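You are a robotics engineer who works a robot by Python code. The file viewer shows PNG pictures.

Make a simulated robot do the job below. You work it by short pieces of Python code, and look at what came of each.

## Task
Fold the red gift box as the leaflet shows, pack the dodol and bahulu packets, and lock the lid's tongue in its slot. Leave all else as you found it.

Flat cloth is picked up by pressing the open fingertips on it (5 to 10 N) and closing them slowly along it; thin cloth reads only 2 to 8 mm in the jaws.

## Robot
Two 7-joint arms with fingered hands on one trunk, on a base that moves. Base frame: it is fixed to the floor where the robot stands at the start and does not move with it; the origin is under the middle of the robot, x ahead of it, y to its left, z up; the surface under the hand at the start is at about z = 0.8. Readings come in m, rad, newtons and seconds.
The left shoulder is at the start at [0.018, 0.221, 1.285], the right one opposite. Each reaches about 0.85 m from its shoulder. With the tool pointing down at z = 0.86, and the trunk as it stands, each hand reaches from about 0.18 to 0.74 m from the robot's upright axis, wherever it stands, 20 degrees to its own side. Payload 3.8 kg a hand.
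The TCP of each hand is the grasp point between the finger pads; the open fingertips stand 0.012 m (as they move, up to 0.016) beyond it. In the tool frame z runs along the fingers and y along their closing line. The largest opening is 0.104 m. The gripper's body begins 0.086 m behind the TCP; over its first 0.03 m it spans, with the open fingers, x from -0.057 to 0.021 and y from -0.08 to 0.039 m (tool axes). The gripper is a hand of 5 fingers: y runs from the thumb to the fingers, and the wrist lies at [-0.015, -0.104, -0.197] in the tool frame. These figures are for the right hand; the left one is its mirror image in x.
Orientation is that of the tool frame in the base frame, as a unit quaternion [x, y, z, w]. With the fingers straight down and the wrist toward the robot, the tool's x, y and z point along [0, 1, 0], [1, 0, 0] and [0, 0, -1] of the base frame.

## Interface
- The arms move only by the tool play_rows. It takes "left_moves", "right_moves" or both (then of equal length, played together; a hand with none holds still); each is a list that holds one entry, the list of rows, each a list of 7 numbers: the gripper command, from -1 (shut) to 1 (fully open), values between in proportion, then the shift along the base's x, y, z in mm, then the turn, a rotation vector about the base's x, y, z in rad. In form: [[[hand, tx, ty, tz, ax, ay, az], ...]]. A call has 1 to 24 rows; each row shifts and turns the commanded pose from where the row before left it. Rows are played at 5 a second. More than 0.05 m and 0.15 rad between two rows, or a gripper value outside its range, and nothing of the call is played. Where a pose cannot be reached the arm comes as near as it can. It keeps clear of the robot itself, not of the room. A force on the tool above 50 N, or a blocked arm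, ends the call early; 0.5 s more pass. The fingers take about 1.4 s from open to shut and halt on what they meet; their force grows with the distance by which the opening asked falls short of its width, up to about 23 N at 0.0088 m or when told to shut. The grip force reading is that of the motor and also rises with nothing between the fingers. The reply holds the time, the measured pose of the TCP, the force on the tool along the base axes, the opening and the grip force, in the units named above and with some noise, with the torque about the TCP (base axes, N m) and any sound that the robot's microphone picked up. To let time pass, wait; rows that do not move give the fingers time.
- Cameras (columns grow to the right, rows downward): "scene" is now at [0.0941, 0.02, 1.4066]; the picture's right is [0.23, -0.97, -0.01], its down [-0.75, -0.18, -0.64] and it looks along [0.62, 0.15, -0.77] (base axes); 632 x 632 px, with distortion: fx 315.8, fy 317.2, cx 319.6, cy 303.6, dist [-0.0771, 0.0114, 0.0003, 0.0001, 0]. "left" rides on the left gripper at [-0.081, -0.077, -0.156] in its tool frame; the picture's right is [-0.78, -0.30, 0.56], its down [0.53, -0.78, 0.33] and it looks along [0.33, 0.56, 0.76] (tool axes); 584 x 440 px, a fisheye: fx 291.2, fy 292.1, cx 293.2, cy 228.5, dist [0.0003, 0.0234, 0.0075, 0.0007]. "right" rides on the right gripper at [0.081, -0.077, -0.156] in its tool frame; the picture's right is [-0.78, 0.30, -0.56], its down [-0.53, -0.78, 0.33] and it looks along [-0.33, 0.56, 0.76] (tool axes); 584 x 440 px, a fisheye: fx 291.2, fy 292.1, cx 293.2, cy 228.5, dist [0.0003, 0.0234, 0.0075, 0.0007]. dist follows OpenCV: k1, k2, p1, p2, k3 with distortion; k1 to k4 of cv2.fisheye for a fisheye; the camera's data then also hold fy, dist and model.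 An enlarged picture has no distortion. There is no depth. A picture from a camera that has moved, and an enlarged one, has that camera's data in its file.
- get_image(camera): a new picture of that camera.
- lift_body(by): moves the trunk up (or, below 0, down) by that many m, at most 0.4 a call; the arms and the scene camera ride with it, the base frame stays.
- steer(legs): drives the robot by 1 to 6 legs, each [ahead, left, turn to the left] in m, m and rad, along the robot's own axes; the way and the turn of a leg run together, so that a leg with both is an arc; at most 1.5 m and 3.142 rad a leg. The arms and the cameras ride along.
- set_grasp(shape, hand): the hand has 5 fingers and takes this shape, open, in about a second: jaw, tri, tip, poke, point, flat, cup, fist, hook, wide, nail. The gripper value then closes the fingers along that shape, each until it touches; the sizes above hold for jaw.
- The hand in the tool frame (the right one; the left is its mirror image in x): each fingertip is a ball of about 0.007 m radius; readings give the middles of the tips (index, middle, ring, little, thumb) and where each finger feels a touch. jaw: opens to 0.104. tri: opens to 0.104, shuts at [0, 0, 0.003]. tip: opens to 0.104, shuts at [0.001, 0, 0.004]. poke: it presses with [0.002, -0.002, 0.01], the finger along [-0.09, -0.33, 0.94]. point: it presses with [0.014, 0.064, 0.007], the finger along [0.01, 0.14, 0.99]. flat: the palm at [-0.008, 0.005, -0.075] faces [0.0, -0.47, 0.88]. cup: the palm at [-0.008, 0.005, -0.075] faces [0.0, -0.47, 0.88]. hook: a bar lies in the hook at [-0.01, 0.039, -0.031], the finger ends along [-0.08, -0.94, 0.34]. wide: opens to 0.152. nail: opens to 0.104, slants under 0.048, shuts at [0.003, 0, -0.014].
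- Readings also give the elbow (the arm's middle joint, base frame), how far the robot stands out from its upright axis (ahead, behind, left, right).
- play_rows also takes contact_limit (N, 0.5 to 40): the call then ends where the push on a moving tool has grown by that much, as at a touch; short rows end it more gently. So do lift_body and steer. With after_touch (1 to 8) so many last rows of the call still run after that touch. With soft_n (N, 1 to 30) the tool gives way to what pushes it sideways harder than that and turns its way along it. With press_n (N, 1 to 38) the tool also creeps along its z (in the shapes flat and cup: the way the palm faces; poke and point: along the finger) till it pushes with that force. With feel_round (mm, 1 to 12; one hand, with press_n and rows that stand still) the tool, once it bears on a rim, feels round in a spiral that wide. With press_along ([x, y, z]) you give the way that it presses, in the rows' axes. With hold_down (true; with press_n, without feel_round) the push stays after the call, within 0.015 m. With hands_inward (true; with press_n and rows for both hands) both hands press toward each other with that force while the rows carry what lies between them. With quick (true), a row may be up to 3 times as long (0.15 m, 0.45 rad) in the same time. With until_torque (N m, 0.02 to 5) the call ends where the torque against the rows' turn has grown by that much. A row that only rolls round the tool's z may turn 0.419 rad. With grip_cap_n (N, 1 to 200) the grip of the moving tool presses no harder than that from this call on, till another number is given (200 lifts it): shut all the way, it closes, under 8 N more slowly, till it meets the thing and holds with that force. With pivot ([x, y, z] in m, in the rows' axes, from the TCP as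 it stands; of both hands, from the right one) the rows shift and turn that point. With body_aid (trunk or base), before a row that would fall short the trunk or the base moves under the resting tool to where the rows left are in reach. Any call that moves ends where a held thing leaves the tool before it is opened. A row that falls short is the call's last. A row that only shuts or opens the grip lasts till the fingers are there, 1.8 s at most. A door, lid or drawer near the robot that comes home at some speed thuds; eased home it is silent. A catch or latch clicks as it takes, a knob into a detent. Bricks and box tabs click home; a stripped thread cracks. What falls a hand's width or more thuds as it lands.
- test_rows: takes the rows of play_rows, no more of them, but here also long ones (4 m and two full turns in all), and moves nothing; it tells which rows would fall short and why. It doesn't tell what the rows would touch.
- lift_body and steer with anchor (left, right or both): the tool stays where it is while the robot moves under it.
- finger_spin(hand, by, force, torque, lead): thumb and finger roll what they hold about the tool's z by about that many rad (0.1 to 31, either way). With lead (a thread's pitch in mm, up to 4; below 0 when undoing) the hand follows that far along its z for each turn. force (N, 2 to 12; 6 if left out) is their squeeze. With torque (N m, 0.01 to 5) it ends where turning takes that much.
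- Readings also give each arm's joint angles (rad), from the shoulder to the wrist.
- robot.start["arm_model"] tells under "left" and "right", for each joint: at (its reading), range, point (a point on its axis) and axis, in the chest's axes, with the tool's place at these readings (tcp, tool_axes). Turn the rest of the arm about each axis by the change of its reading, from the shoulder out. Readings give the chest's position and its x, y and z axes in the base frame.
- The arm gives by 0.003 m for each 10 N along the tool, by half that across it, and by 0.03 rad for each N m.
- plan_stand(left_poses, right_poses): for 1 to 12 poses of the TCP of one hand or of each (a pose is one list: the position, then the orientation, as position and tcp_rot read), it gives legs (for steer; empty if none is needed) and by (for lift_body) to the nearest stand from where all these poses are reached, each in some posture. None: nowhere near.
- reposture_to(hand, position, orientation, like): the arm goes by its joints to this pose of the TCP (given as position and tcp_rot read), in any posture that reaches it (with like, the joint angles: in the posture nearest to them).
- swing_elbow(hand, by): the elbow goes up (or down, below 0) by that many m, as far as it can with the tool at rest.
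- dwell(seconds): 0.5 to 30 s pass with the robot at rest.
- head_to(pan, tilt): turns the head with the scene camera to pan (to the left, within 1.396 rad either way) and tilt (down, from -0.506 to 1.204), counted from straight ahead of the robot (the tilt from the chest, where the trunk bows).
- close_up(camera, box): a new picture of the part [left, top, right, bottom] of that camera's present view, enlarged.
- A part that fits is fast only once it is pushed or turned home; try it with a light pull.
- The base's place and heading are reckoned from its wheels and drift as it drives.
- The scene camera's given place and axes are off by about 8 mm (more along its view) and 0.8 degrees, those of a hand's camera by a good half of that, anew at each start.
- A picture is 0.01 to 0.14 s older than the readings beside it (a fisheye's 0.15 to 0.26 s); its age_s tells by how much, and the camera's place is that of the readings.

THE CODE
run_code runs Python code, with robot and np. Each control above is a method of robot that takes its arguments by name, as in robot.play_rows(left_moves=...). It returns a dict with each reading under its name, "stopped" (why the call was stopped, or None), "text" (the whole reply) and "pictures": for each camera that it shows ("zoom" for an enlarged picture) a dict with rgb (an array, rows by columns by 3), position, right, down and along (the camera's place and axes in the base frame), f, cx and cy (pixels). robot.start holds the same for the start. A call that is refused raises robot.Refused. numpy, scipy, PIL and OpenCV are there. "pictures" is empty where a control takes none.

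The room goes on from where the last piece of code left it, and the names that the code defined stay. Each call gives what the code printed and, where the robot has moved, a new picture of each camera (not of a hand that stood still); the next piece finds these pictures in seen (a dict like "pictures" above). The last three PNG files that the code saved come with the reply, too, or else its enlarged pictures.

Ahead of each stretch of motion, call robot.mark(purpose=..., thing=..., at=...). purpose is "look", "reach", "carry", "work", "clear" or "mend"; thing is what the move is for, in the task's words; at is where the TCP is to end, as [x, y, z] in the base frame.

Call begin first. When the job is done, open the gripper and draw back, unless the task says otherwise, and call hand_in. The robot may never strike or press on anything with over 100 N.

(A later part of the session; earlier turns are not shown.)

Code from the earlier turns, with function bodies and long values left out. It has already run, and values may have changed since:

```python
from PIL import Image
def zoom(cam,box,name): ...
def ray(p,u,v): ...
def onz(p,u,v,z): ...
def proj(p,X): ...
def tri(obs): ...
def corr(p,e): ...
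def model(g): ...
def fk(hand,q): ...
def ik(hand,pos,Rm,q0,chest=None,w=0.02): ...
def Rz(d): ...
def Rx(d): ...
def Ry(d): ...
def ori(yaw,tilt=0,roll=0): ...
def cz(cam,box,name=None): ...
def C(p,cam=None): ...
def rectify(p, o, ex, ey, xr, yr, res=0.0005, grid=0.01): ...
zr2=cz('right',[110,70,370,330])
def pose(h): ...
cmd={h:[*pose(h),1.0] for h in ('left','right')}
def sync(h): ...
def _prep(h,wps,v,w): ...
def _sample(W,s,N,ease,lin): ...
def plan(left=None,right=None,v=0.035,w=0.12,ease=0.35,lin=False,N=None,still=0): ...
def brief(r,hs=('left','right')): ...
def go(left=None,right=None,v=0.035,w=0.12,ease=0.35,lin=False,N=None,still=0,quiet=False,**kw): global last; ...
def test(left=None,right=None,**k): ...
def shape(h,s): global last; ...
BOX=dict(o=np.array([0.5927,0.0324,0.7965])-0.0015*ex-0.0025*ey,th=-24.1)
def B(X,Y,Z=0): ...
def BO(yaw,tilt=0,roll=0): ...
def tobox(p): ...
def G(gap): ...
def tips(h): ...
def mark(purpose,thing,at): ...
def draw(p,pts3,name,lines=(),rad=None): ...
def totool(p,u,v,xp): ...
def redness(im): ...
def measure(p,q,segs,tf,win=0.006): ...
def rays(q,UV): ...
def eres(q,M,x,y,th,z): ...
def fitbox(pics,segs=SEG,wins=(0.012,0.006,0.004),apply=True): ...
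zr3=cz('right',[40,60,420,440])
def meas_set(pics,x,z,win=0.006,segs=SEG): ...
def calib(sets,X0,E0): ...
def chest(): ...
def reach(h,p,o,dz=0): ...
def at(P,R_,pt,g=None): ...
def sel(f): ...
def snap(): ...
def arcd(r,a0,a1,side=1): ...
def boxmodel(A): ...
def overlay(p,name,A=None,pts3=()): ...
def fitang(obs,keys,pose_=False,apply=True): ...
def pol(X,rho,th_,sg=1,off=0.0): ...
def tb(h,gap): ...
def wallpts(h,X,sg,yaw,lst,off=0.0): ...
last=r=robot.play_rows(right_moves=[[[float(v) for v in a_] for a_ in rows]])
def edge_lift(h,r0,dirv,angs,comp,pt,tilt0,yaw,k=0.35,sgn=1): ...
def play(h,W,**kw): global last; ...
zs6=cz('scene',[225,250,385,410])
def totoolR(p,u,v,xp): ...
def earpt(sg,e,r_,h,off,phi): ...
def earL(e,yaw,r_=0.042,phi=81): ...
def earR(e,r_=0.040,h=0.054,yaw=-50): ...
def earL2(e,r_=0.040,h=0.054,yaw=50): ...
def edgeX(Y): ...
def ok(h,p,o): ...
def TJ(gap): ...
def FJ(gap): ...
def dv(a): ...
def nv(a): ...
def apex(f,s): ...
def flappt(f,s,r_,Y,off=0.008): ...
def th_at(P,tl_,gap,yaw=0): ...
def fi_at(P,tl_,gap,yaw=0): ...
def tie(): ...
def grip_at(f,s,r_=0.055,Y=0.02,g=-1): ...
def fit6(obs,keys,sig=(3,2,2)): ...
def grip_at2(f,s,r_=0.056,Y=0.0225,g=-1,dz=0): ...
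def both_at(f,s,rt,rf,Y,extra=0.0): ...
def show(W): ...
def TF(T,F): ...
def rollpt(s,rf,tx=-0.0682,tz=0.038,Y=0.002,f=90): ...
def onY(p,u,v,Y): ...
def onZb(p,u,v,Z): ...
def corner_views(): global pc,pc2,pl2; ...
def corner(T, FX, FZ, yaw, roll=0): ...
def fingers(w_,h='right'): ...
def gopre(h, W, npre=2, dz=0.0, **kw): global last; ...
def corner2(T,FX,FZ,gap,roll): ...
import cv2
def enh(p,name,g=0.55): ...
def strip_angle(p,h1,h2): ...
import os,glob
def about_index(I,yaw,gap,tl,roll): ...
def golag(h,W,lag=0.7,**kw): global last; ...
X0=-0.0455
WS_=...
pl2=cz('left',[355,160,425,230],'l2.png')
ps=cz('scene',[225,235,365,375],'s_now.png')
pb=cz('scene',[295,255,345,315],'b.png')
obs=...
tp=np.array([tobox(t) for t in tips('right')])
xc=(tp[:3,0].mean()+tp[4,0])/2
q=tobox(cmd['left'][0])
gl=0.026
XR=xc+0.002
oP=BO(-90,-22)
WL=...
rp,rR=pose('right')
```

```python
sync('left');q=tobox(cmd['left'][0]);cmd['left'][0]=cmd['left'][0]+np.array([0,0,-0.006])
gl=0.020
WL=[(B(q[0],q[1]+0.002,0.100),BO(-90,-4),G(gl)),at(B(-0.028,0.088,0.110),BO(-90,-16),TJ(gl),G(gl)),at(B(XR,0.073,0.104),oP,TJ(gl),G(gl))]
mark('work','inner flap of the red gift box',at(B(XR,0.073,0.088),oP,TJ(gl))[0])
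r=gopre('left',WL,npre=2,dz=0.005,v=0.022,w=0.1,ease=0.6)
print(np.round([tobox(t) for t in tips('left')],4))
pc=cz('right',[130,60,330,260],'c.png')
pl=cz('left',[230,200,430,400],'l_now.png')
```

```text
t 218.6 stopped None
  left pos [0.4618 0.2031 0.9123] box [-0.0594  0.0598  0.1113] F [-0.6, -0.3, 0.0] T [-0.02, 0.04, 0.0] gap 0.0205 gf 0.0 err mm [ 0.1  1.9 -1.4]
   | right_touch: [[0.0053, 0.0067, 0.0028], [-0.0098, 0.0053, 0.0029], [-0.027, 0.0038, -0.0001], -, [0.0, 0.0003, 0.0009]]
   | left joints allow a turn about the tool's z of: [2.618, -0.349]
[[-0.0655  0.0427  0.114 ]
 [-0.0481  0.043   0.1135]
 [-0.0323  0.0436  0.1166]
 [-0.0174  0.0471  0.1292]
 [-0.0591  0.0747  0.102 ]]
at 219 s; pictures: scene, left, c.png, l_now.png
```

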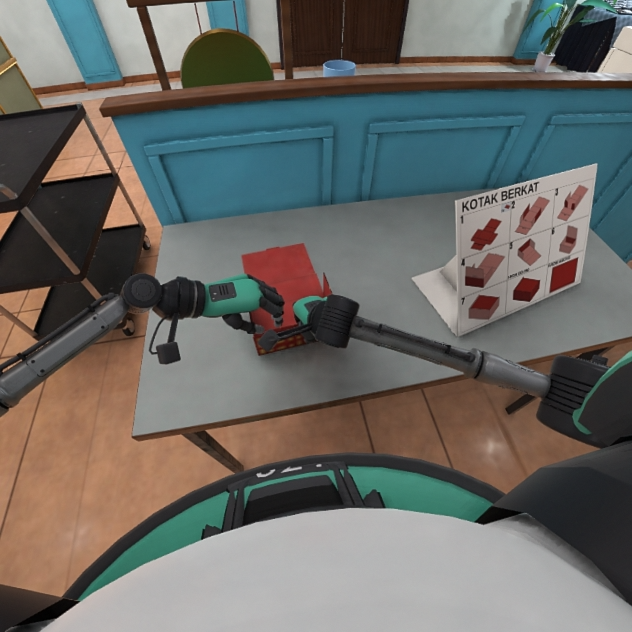

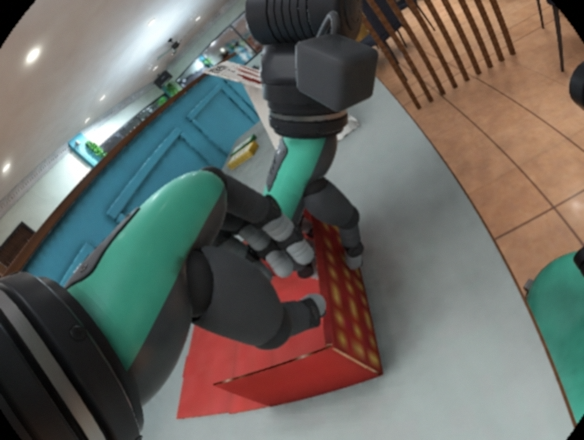

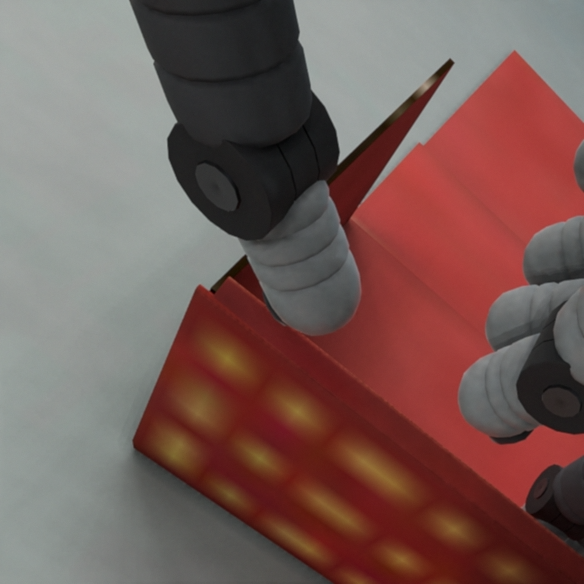

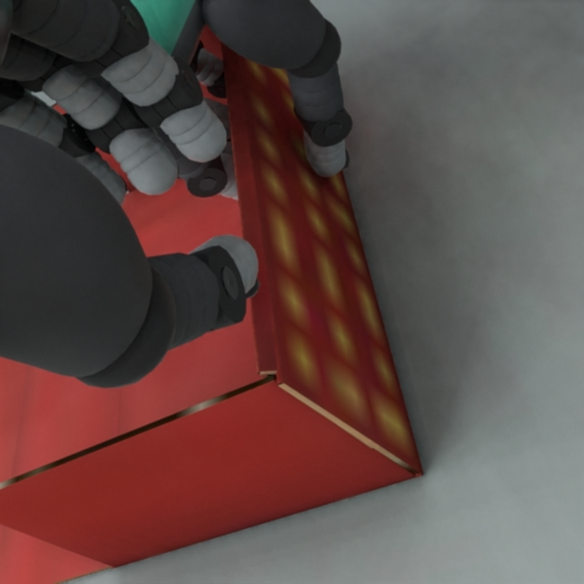

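```python
ps=cz('scene',[225,235,365,375],'s_now.png')
# ridge position relative to the thumb, from the left camera (the thumb's own picture gives the offset)
T=tips('left')[4]
print('thumb proj left',proj(C(pl),T),'right',proj(C(pc),T))
print('left cam h2,h1,ft',onZb(pl,258,373,0.0818),onZb(pl,275,372,0.080),onZb(pl,280,382,0.0796),'h2 line',onZb(pl,250,295,0.0818))
print('right cam h2',onZb(pc,229,277,0.0818),onZb(pc,330,355,0.0818),'ft',onZb(pc,198,286,0.0796))
```

```text
thumb proj left [[219.9646 268.0991]] right [[314.8254 278.5005]]
left cam h2,h1,ft [-0.0529  0.092   0.0818] [-0.0567  0.0927  0.08  ] [-0.0573  0.0954  0.0796] h2 line [-0.0548  0.0702  0.0818]
right cam h2 [-0.0533  0.088   0.0818] [-0.0546  0.0649  0.0818] ft [-0.0576  0.0914  0.0796]
at 219 s; pictures: s_now.png
```

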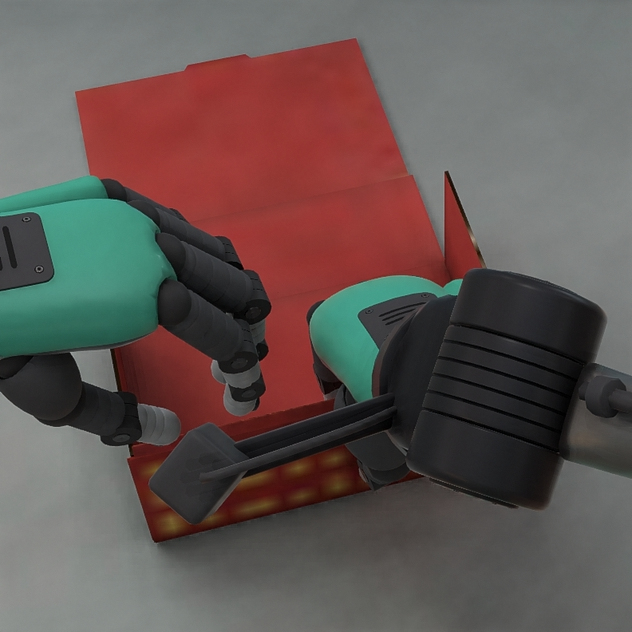

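```python
sync('left');p=cmd['left'][0]
r=go(left=[(p+Rz(BOX['th'])@np.array([0.0045,-0.002,-0.009]),cmd['left'][1],None)],N=2,ease=0)
r=go(left=[(cmd['left'][0],cmd['left'][1],None)],N=1,still=7,press_n=12,press_along=[0,0,-1],hold_down=True)
print(np.round([tobox(t) for t in tips('left')],4),last['left_touch'])
pl=cz('left',[230,200,430,400],'l_now.png')
pl2=cz('left',[295,305,365,375],'l2.png')
```

```text
t 219.5 stopped None
  left pos [0.465  0.1999 0.9024] box [-0.0562  0.0566  0.1014] F [-0.5, 0.5, 0.6] T [0.03, -0.04, 0.0] gap 0.0205 gf 0.2 err mm [-1.3 -1.2 -0.9]
   | right_touch: [[0.0061, 0.0057, 0.0029], [-0.01, 0.0045, 0.0025], [-0.0264, 0.0037, -0.0006], -, [0.0003, -0.0002, 0.0011]]
   | left joints allow a turn about the tool's z of: [2.618, -0.349]
t 221.7 stopped None
  left pos [0.4653 0.2005 0.8963] box [-0.0559  0.0572  0.0953] F [-1.3, 2.4, 12.0] T [0.16, -0.03, 0.03] gap 0.0196 gf 0.0 err mm [0. 0. 0.]
   | left_mean force: [-1.21, 2.8, 9.51]
   | left_still pressing with: 12
   | left_touch: [-, -, -, -, [0.0043, -0.0162, 0.0109]]
   | right_mean force: [0.85, -0.71, 0.13]
   | right_touch: [[0.0065, 0.0075, 0.003], [-0.0099, 0.0058, 0.0036], [-0.027, 0.0041, 0.0003], -, [0.0, -0.0003, 0.0007]]
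   | left joints allow a turn about the tool's z of: [2.618, -0.349]
[[-0.062   0.0401  0.098 ]
 [-0.0446  0.0404  0.0975]
 [-0.0288  0.041   0.1007]
 [-0.014   0.0445  0.1134]
 [-0.056   0.07    0.0883]] [None, None, None, None, [0.0043, -0.0162, 0.0109]]
at 222 s; pictures: scene, left, l_now.png, l2.png
```

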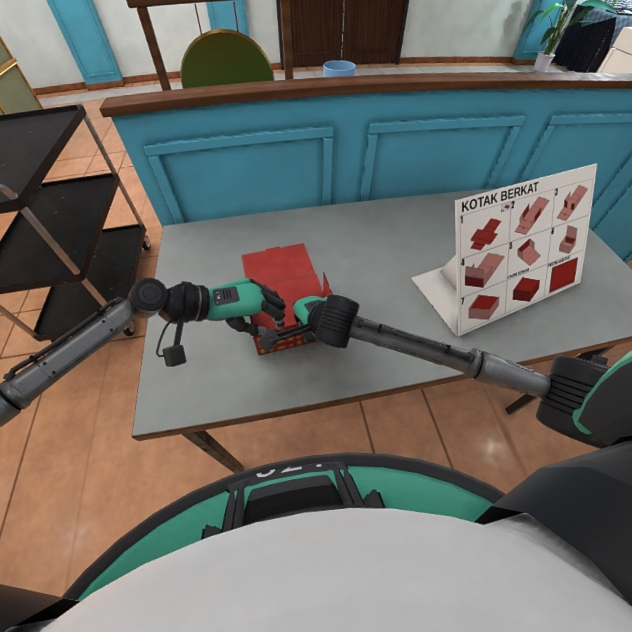

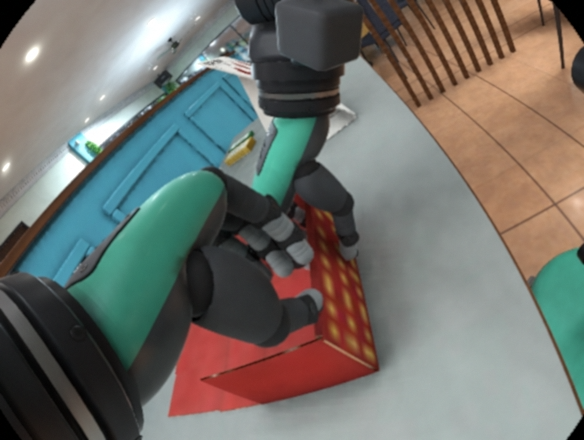

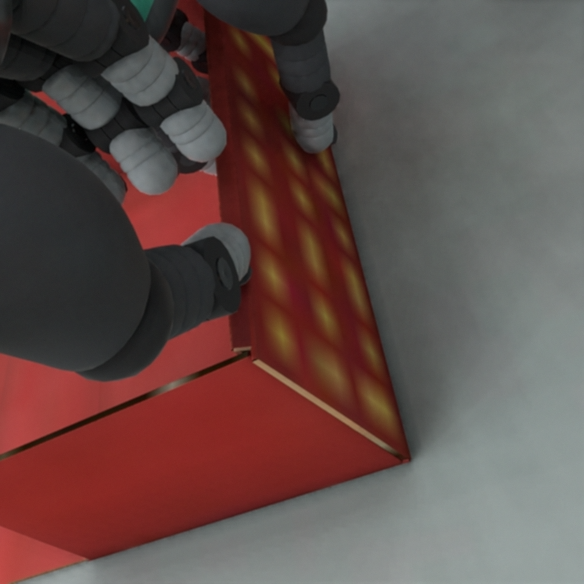

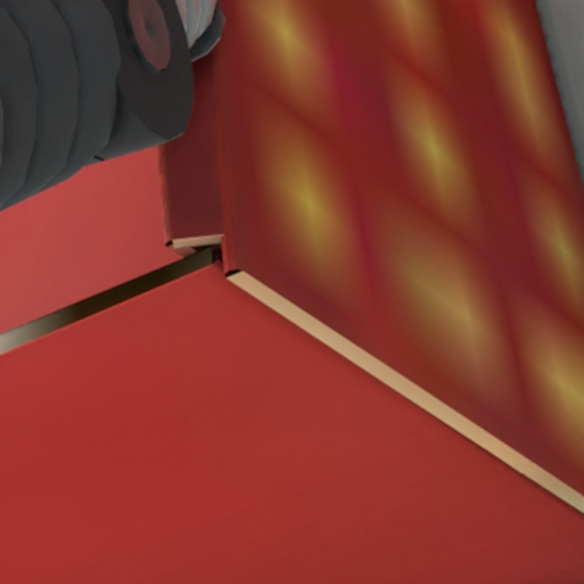

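```python
def strip2(p,h1,h2):
    # plane of the strip's end face, using the side wall's top edge as 'level'
    return strip_angle(p,h1,h2)
print('before',strip_angle(pl2,(222,239),(172,244)), 'wall edge',strip_angle(pl2,(215,256),(0,343)))
sync('right')
mark('work','inner flap of the red gift box',cmd['right'][0])
r=go(right=[(cmd['right'][0],cmd['right'][1],-1)],N=1,still=5,grip_cap_n=3)
print(np.round([tobox(t) for t in tips('right')],4),last['right_touch'],np.round(tobox(tips('left')[4]),4))
pl2=cz('left',[295,305,365,375],'l2.png')
```

```text
before (np.float64(36.24882995882683), np.float64(0.004104514184867848)) wall edge (np.float64(7.607011734078516), np.float64(0.02067211447074297))
t 223.4 stopped None
  right pos [0.4591 0.1279 0.8295] box [-0.0621 -0.0154  0.0285] F [0.4, 0.4, 0.3] T [-0.01, -0.02, 0.03] gap 0.0081 gf 3.4 err mm [-0.1 -0.2  0.1]
   | left_mean force: [-1.64, -0.1, 12.84]
   | left_still pressing with: 12
   | left_touch: [-, -, -, -, [0.0045, -0.019, 0.0106]]
   | right_mean force: [1.27, -0.04, 0.14]
   | right_touch: [[0.006, 0.0058, 0.0038], [-0.0093, 0.0048, 0.0036], -, -, [-0.0009, -0.0012, 0.0018]]
   | right joints allow a turn about the tool's z of: [1.047, -3.491]
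[[-0.0505 -0.0089  0.0242]
 [-0.0508 -0.0267  0.0245]
 [-0.0517 -0.0431  0.0278]
 [-0.0516 -0.0583  0.0398]
 [-0.0701 -0.0152  0.0262]] [[0.006, 0.0058, 0.0038], [-0.0093, 0.0048, 0.0036], None, None, [-0.0009, -0.0012, 0.0018]] [-0.0556  0.0703  0.0866]
at 224 s; pictures: scene, l2.png
```

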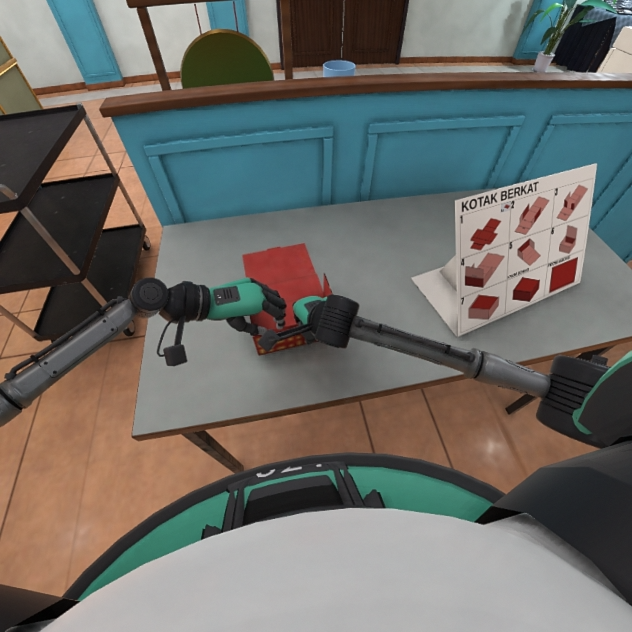

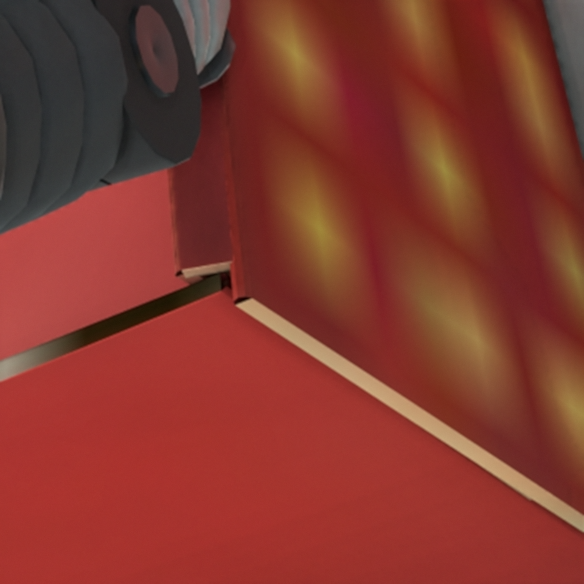

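```python
print('strip',strip_angle(pl2,(231,266),(183,273))[0]-strip_angle(pl2,(222,283),(0,371))[0])
sync('left');sync('right')
q=tobox(cmd['right'][0])
mark('work','inner flap of the red gift box',B(-0.0585,q[1],q[2]))
r=go(left=[(cmd['left'][0]+[0,0,0.0052],cmd['left'][1],None)],right=[(cmd['right'][0],cmd['right'][1],-1)],N=2,ease=0,quiet=True)
print('left',last['left_contact_force'],last['left_touch'][4])
cmd['right'][2]=G(0.012)
r=go(right=[(B(-0.0585,q[1],q[2]),cmd['right'][1],G(0.012))],N=2,ease=0,still=1)
print(np.round([tobox(t) for t in tips('right')],4),last['right_touch'],np.round(tobox(tips('left')[4]),4),last['left_contact_force'])
pl2=cz('left',[295,305,365,375],'l2.png')
pb=cz('scene',[295,255,345,315],'b.png')
```

```text
strip 23.601539019043962
left [-1.8, -2.7, 7.4] [0.0036, -0.0232, 0.0112]
t 226.3 stopped None
  right pos [0.4621 0.1265 0.8311] box [-0.0591 -0.0168  0.0301] F [0.3, 0.0, -0.2] T [-0.02, 0.02, 0.03] gap 0.0111 gf 0.1 err mm [-0.6 -1.4  1.6]
   | left_touch: [-, -, -, -, [0.0048, -0.0208, 0.0105]]
   | right joints allow a turn about the tool's z of: [1.047, -3.491]
Traceback (most recent call last):
  File "code133", line 10, in <module>
    print(np.round([tobox(t) for t in tips('right')],4),last['right_touch'],np.round(tobox(tips('left')[4]),4),last['left_contact_force'])
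                                                        ~~~~^^^^^^^^^^^^^^^
KeyError: 'right_touch'
at 226 s; pictures: scene, right
```

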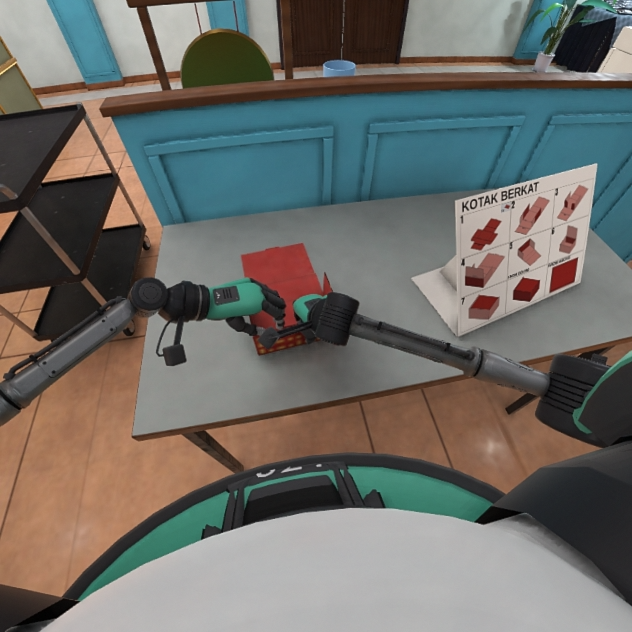

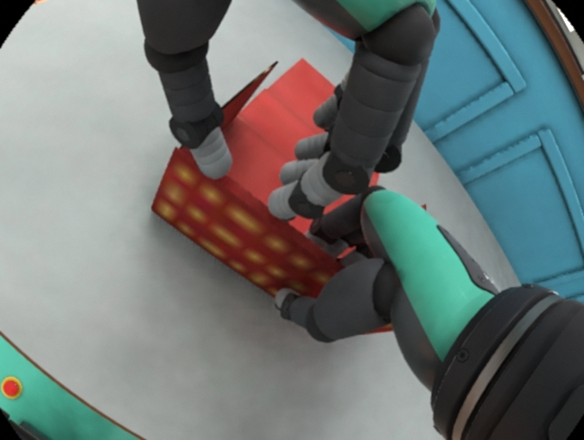

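```python
print(last['text'])
pl2=cz('left',[295,305,365,375],'l2.png')
pb=cz('scene',[295,255,345,315],'b.png')
pl=cz('left',[260,200,370,310],'l_now.png')
```

```text
time: 226.3
left_position: [0.4665, 0.2003, 0.8988]
left_tcp_rot: [0.982, 0.003, 0.0, 0.187]
left_contact_force: [0.7, 0.9, 5.4]
left_wrist_torque: [0.1, -0.02, -0.01]
left_finger_gap: 0.0222
left_grasp_force: 0.1
left_shape: jaw
left_fingertips: [[-0.0062, 0.0169, 0.0038], [0.0112, 0.0165, 0.0042], [0.027, 0.0172, 0.0011], [0.0419, 0.0187, -0.0119], [-0.0005, -0.0195, 0.0032]]
left_touch: [-, -, -, -, [0.0048, -0.0208, 0.0105]]
left_joint angles: [0.59, 0.74, -0.99, 1.695, 1.717, -0.74, -1.063]
left_elbow: [0.2691, 0.6161, 1.096]
right_position: [0.4621, 0.1265, 0.8311]
right_tcp_rot: [0.705, 0.709, -0.002, -0.004]
right_contact_force: [0.3, 0.0, -0.2]
right_wrist_torque: [-0.02, 0.02, 0.03]
right_finger_gap: 0.0111
right_grasp_force: 0.1
right_shape: jaw
right_fingertips: [[0.0064, 0.0117, 0.0042], [-0.0109, 0.0127, 0.0043], [-0.0281, 0.013, 0.0009], [-0.0421, 0.0107, -0.0117], [-0.0004, -0.0108, 0.0021]]
right_joint angles: [0.447, 0.565, -1.049, 1.852, 0.127, -1.169, 0.969]
right_elbow: [0.1341, -0.1257, 1.0497]
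right joints allow a turn about the tool's z of: [1.047, -3.491]
trunk travel left (down, up): [-0.356, 0.101]
robot x, y, heading: [0.0512, 0.243, -0.158]
stands out: [0.478, 0.343, 0.479, 0.43]
chest position: [0.031, 0.248, 1.285]
chest axes: [[0.9877, -0.1539, -0.0278], [0.154, 0.9881, 0.0], [0.0274, -0.0042, 0.9996]]
head pan, tilt: [-0.201, 0.902]
at 226 s; pictures: l2.png, b.png, l_now.png
```

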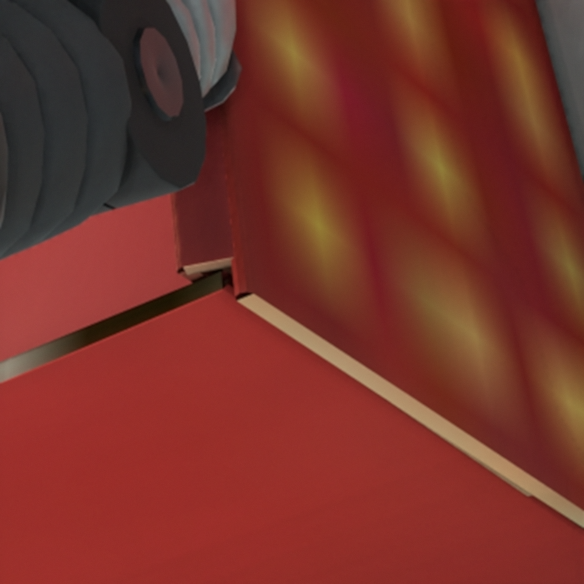

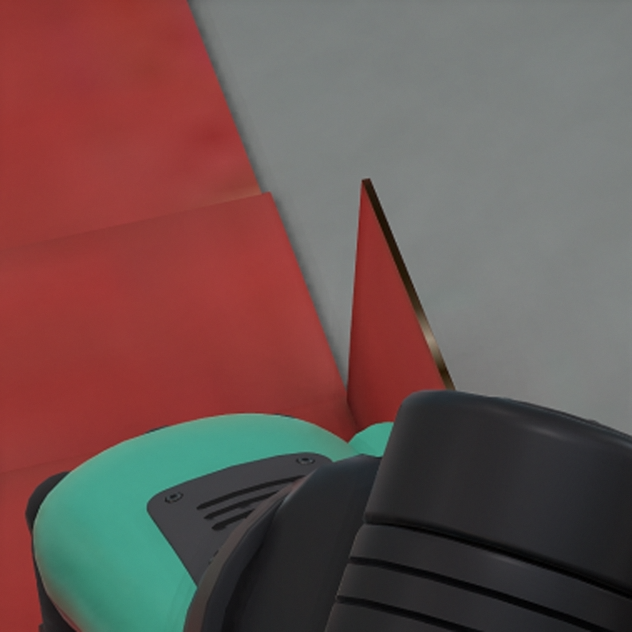

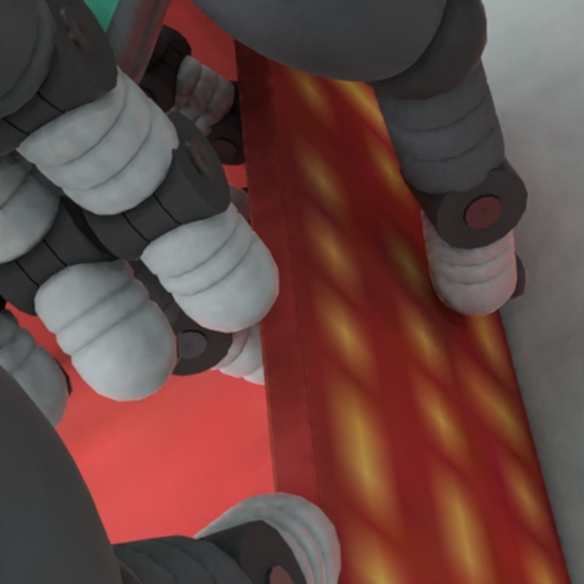

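```python
ps=cz('scene',[225,235,365,375])
r=go(left=[(cmd['left'][0]+[0,0,0.004],cmd['left'][1],None)],N=2,ease=0,still=1)
print(np.round([tobox(t) for t in tips('right')],4),last.get('right_touch'),np.round(tobox(tips('left')[4]),4),last.get('left_touch'))
pl2=cz('left',[295,305,365,375],'l2.png')
pb=cz('scene',[295,255,345,315],'b.png')
ps=cz('scene',[225,235,365,375],'s_now.png')
```

```text
t 227.2 stopped None
  left pos [0.4673 0.2017 0.8986] box [-0.0539  0.0584  0.0976] F [0.3, 0.3, 1.5] T [0.01, 0.0, 0.0] gap 0.0195 gf 0.1 err mm [ 1.7  2.9 -6.7]
   | left_touch: [-, -, -, -, [0.0046, -0.0218, 0.0113]]
   | right_touch: [[0.0058, 0.0064, 0.0036], -, -, -, [-0.0004, -0.0036, 0.0022]]
   | left joints allow a turn about the tool's z of: [2.618, -0.349]
[[-0.0472 -0.0103  0.0257]
 [-0.0461 -0.0276  0.0256]
 [-0.0457 -0.0448  0.0289]
 [-0.0478 -0.0589  0.0414]
 [-0.0697 -0.0172  0.028 ]] [[0.0058, 0.0064, 0.0036], None, None, None, [-0.0004, -0.0036, 0.0022]] [-0.0549  0.0753  0.0877] [None, None, None, None, [0.0046, -0.0218, 0.0113]]
at 227 s; pictures: scene, l2.png, b.png, s_now.png
```

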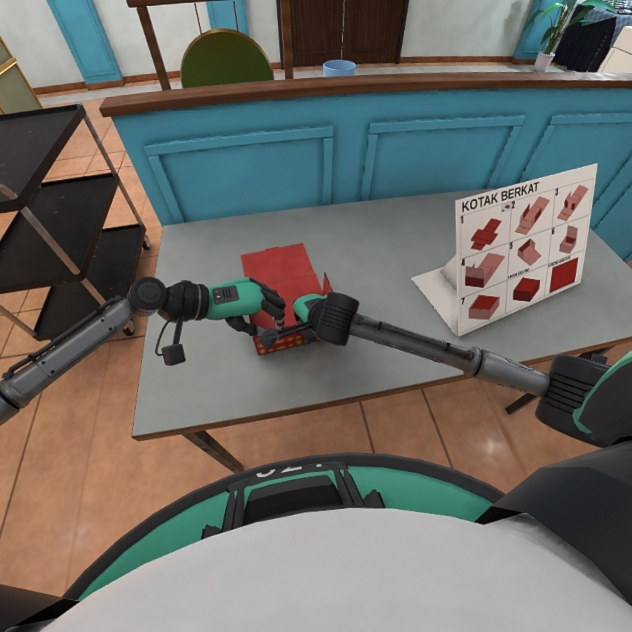

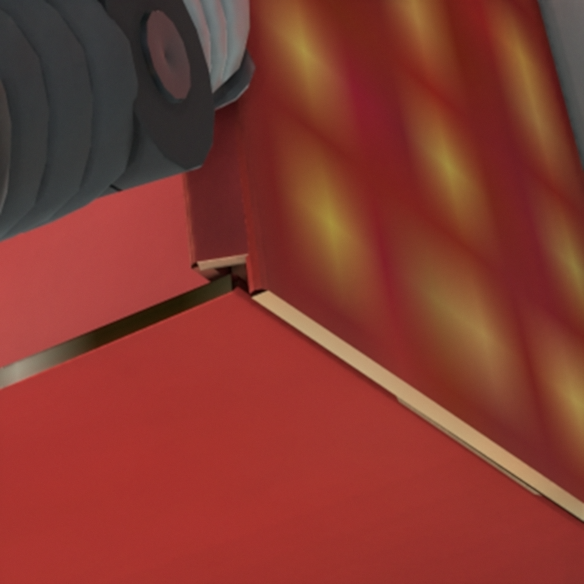

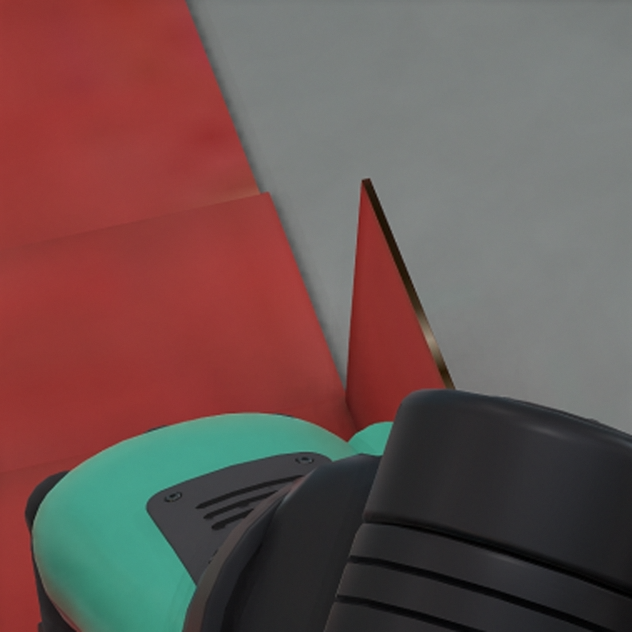

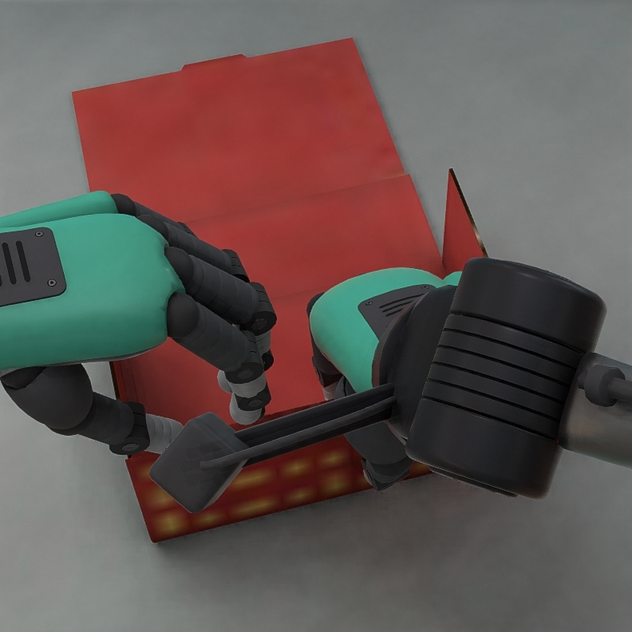

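```python
obs=[(ps,{'bfL':(154,543),'ftL':(126,460),'lidL':(73,91),'lidR':(354,38),'btR':(410,174),'tbR':(451,170)}),(pb,{'tbR':(366,180),'btR':(268,193),'bbR':(347,402)})]
old=dict(o=BOX['o'].copy(),th=BOX['th'])
fitang(obs,['f','R'],pose_=True,apply=True)
sync('left');sync('right')
mark('work','inner flap of the red gift box',cmd['left'][0])
r=go(left=[(cmd['left'][0]+[0.0005,0,0],cmd['left'][1],None)],N=1,still=4,press_n=10,press_along=[0,0,-1],hold_down=True)
pl2=cz('left',[295,305,365,375],'l2.png')
tp=np.array([tobox(t) for t in tips('right')]);print(tp.round(4));q=tobox(cmd['right'][0]);print(q)
```

```text
{'f': np.float64(88.2), 'R': np.float64(88.3)} [ 0.523   0.1398 -3.5951] res mm [2.  0.2 1.7 0.1 0.7 0.1 0.4 0.9 0.8]
t 228.8 stopped None
  left pos [0.4678 0.202  0.8967] box [-0.059   0.0586  0.0957] F [-0.5, 2.1, 7.1] T [0.1, -0.03, -0.01] gap 0.0203 gf 0.0 err mm [0. 0. 0.]
   | left_mean force: [-1.06, 2.36, 7.53]
   | left_still pressing with: 10
   | left_touch: [-, -, -, -, [0.0043, -0.0162, 0.0111]]
   | right_mean force: [0.3, -0.55, -0.09]
   | right_touch: [[0.0068, 0.0051, 0.0038], -, -, -, -]
   | left joints allow a turn about the tool's z of: [2.618, -0.349]
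[[-0.0494 -0.0101  0.0265]
 [-0.0467 -0.027   0.0256]
 [-0.0452 -0.0442  0.0289]
 [-0.0464 -0.0583  0.0415]
 [-0.0693 -0.0176  0.0282]]
[-0.0596 -0.0171  0.03  ]
at 229 s; pictures: scene, left, l2.png
```

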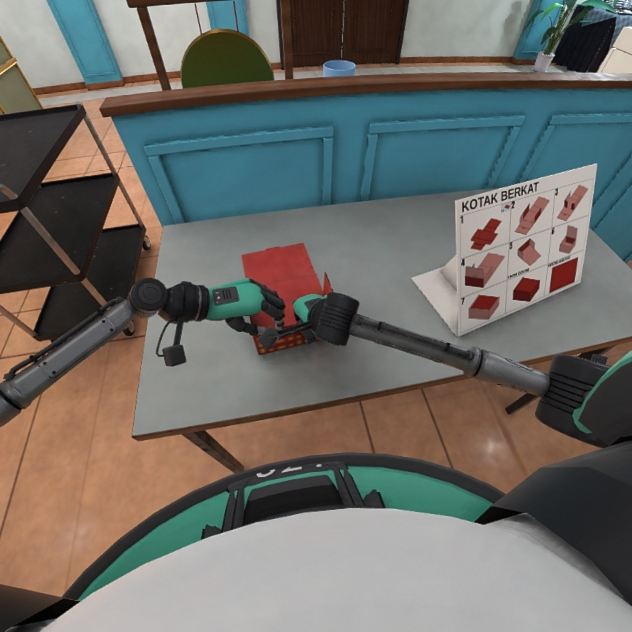

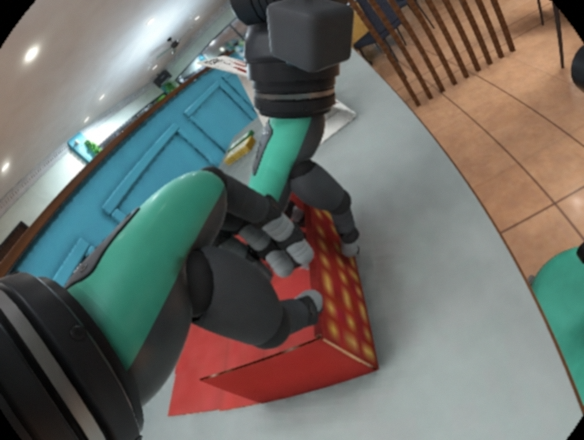

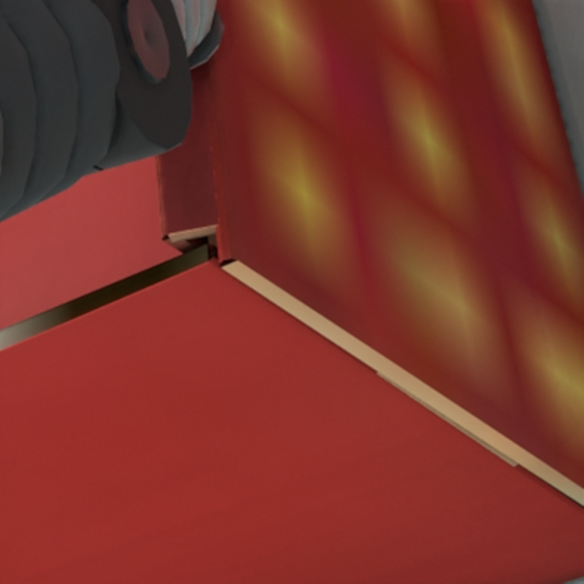

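```python
mark('work','inner flap of the red gift box',B(-0.0605,q[1],q[2]-0.002))
r=go(right=[(B(-0.0605,q[1],q[2]-0.001),BO(0,0),-1)],N=4,ease=0,grip_cap_n=7,still=5)
print(np.round([tobox(t) for t in tips('right')],4),last.get('right_touch'),np.round(tobox(tips('left')[4]),4))
pl2=cz('left',[295,305,365,375],'l2.png')
```

```text
t 230.7 stopped None
  right pos [0.4611 0.1268 0.8293] box [-0.061  -0.0169  0.0283] F [-0.1, 0.2, 0.5] T [0.01, -0.01, 0.07] gap 0.0055 gf 7.5 err mm [-0.4  0.2 -0.7]
   | left_mean force: [-0.95, 0.16, 10.3]
   | left_still pressing with: 10
   | left_touch: [-, -, -, -, [0.0046, -0.0176, 0.0104]]
   | right_mean force: [0.68, -0.63, 0.07]
   | right_touch: [[0.0059, 0.004, 0.0042], [-0.0116, 0.0036, 0.0035], [-0.0267, 0.0037, 0.0], [-0.0428, 0.0023, -0.0118], [-0.0006, -0.0025, 0.0022]]
   | right joints allow a turn about the tool's z of: [1.047, -3.665]
[[-0.0522 -0.0107  0.0246]
 [-0.0509 -0.0279  0.024 ]
 [-0.0521 -0.0438  0.0285]
 [-0.0515 -0.0604  0.0397]
 [-0.0689 -0.017   0.0267]] [[0.0059, 0.004, 0.0042], [-0.0116, 0.0036, 0.0035], [-0.0267, 0.0037, 0.0], [-0.0428, 0.0023, -0.0118], [-0.0006, -0.0025, 0.0022]] [-0.0614  0.0729  0.0849]
at 231 s; pictures: scene, right, l2.png
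```

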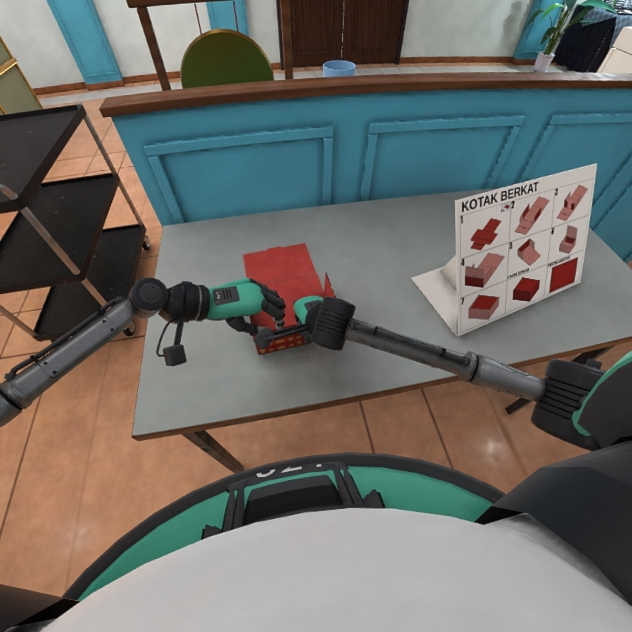

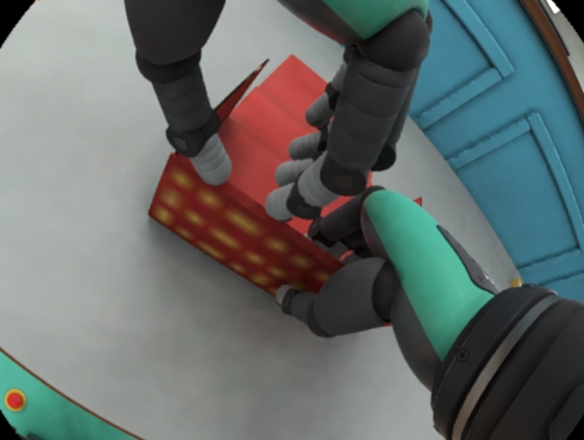

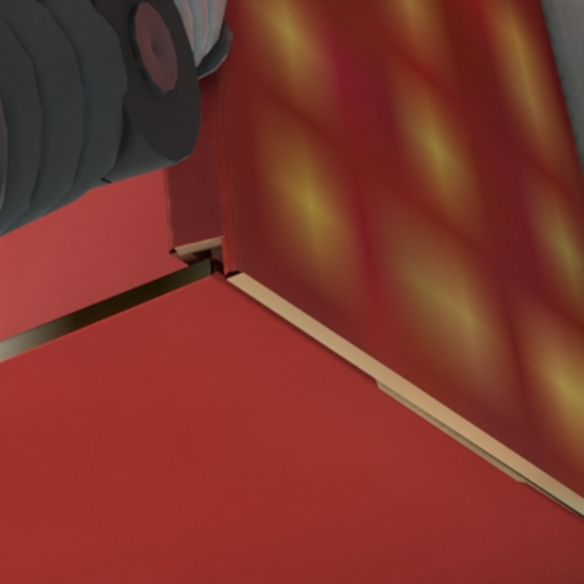

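```python
def ispic(v): return isinstance(v,dict) and 'rgb' in v and 'position' in v
found=[]
for k,v in list(globals().items()):
    if ispic(v): found.append((k,v))
    elif isinstance(v,dict):
        for k2,v2 in v.items():
            if ispic(v2): found.append((f'{k}[{k2!r}]',v2))
    elif isinstance(v,(list,tuple)) and len(v)<30:
        for i,v2 in enumerate(v):
            if ispic(v2): found.append((f'{k}[{i}]',v2))
print(len(found))
th=[]
for k,v in found:
    im=Image.fromarray(v['rgb']).resize((150,150));a=np.array(im).copy();cv2.putText(a,k[:16],(2,14),0,0.5,(255,255,0),1);th.append(a)
while len(th)%10: th.append(np.zeros((150,150,3),np.uint8))
Image.fromarray(np.vstack([np.hstack(th[i:i+10]) for i in range(0,len(th),10)])).save('thumbs.png')
print(os.getcwd(),os.listdir('.'))
```

```text
48
/workdir/runs/start0 ['now.json', '.link', 'r_now.png', 'l2.png', '.new', 'a.png', 'l3.png', '.mark', 'c2.png', 'c.png', 's_now.png', '.shown', 't2.png', 'printed.txt', 'thumbs.png', 'pics', 't1.png', 'f.png', 'b.png', 'l_now.png']
at 231 s; pictures: thumbs.png
```

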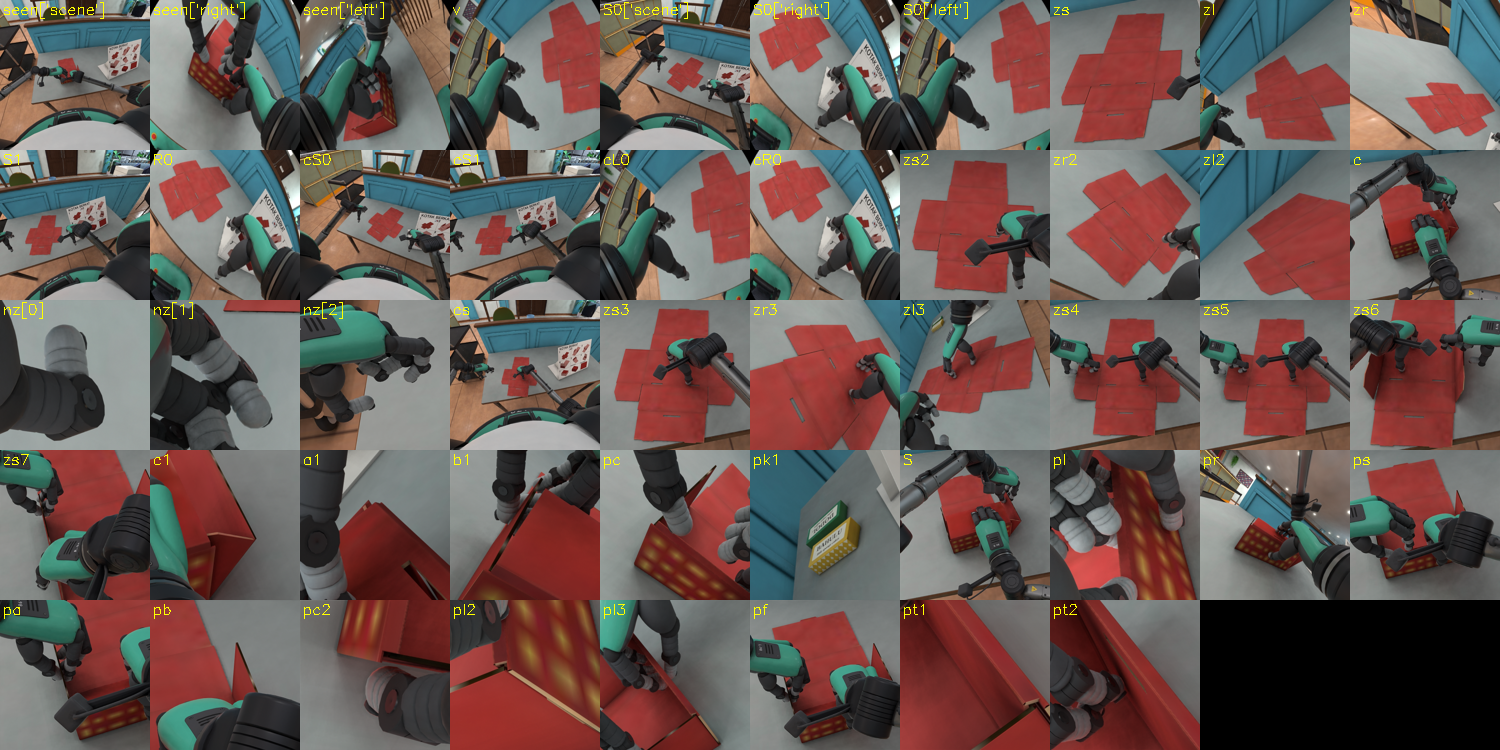

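```python
Image.fromarray(zr3['rgb']).resize((1168,1168),Image.BICUBIC).save('t1.png')
Image.fromarray(zr2['rgb']).resize((1168,1168),Image.BICUBIC).save('t2.png')
Image.fromarray(zs6['rgb']).resize((1264,1264),Image.BICUBIC).save('f.png')
```

```text
at 231 s; pictures: t1.png, t2.png, f.png
```

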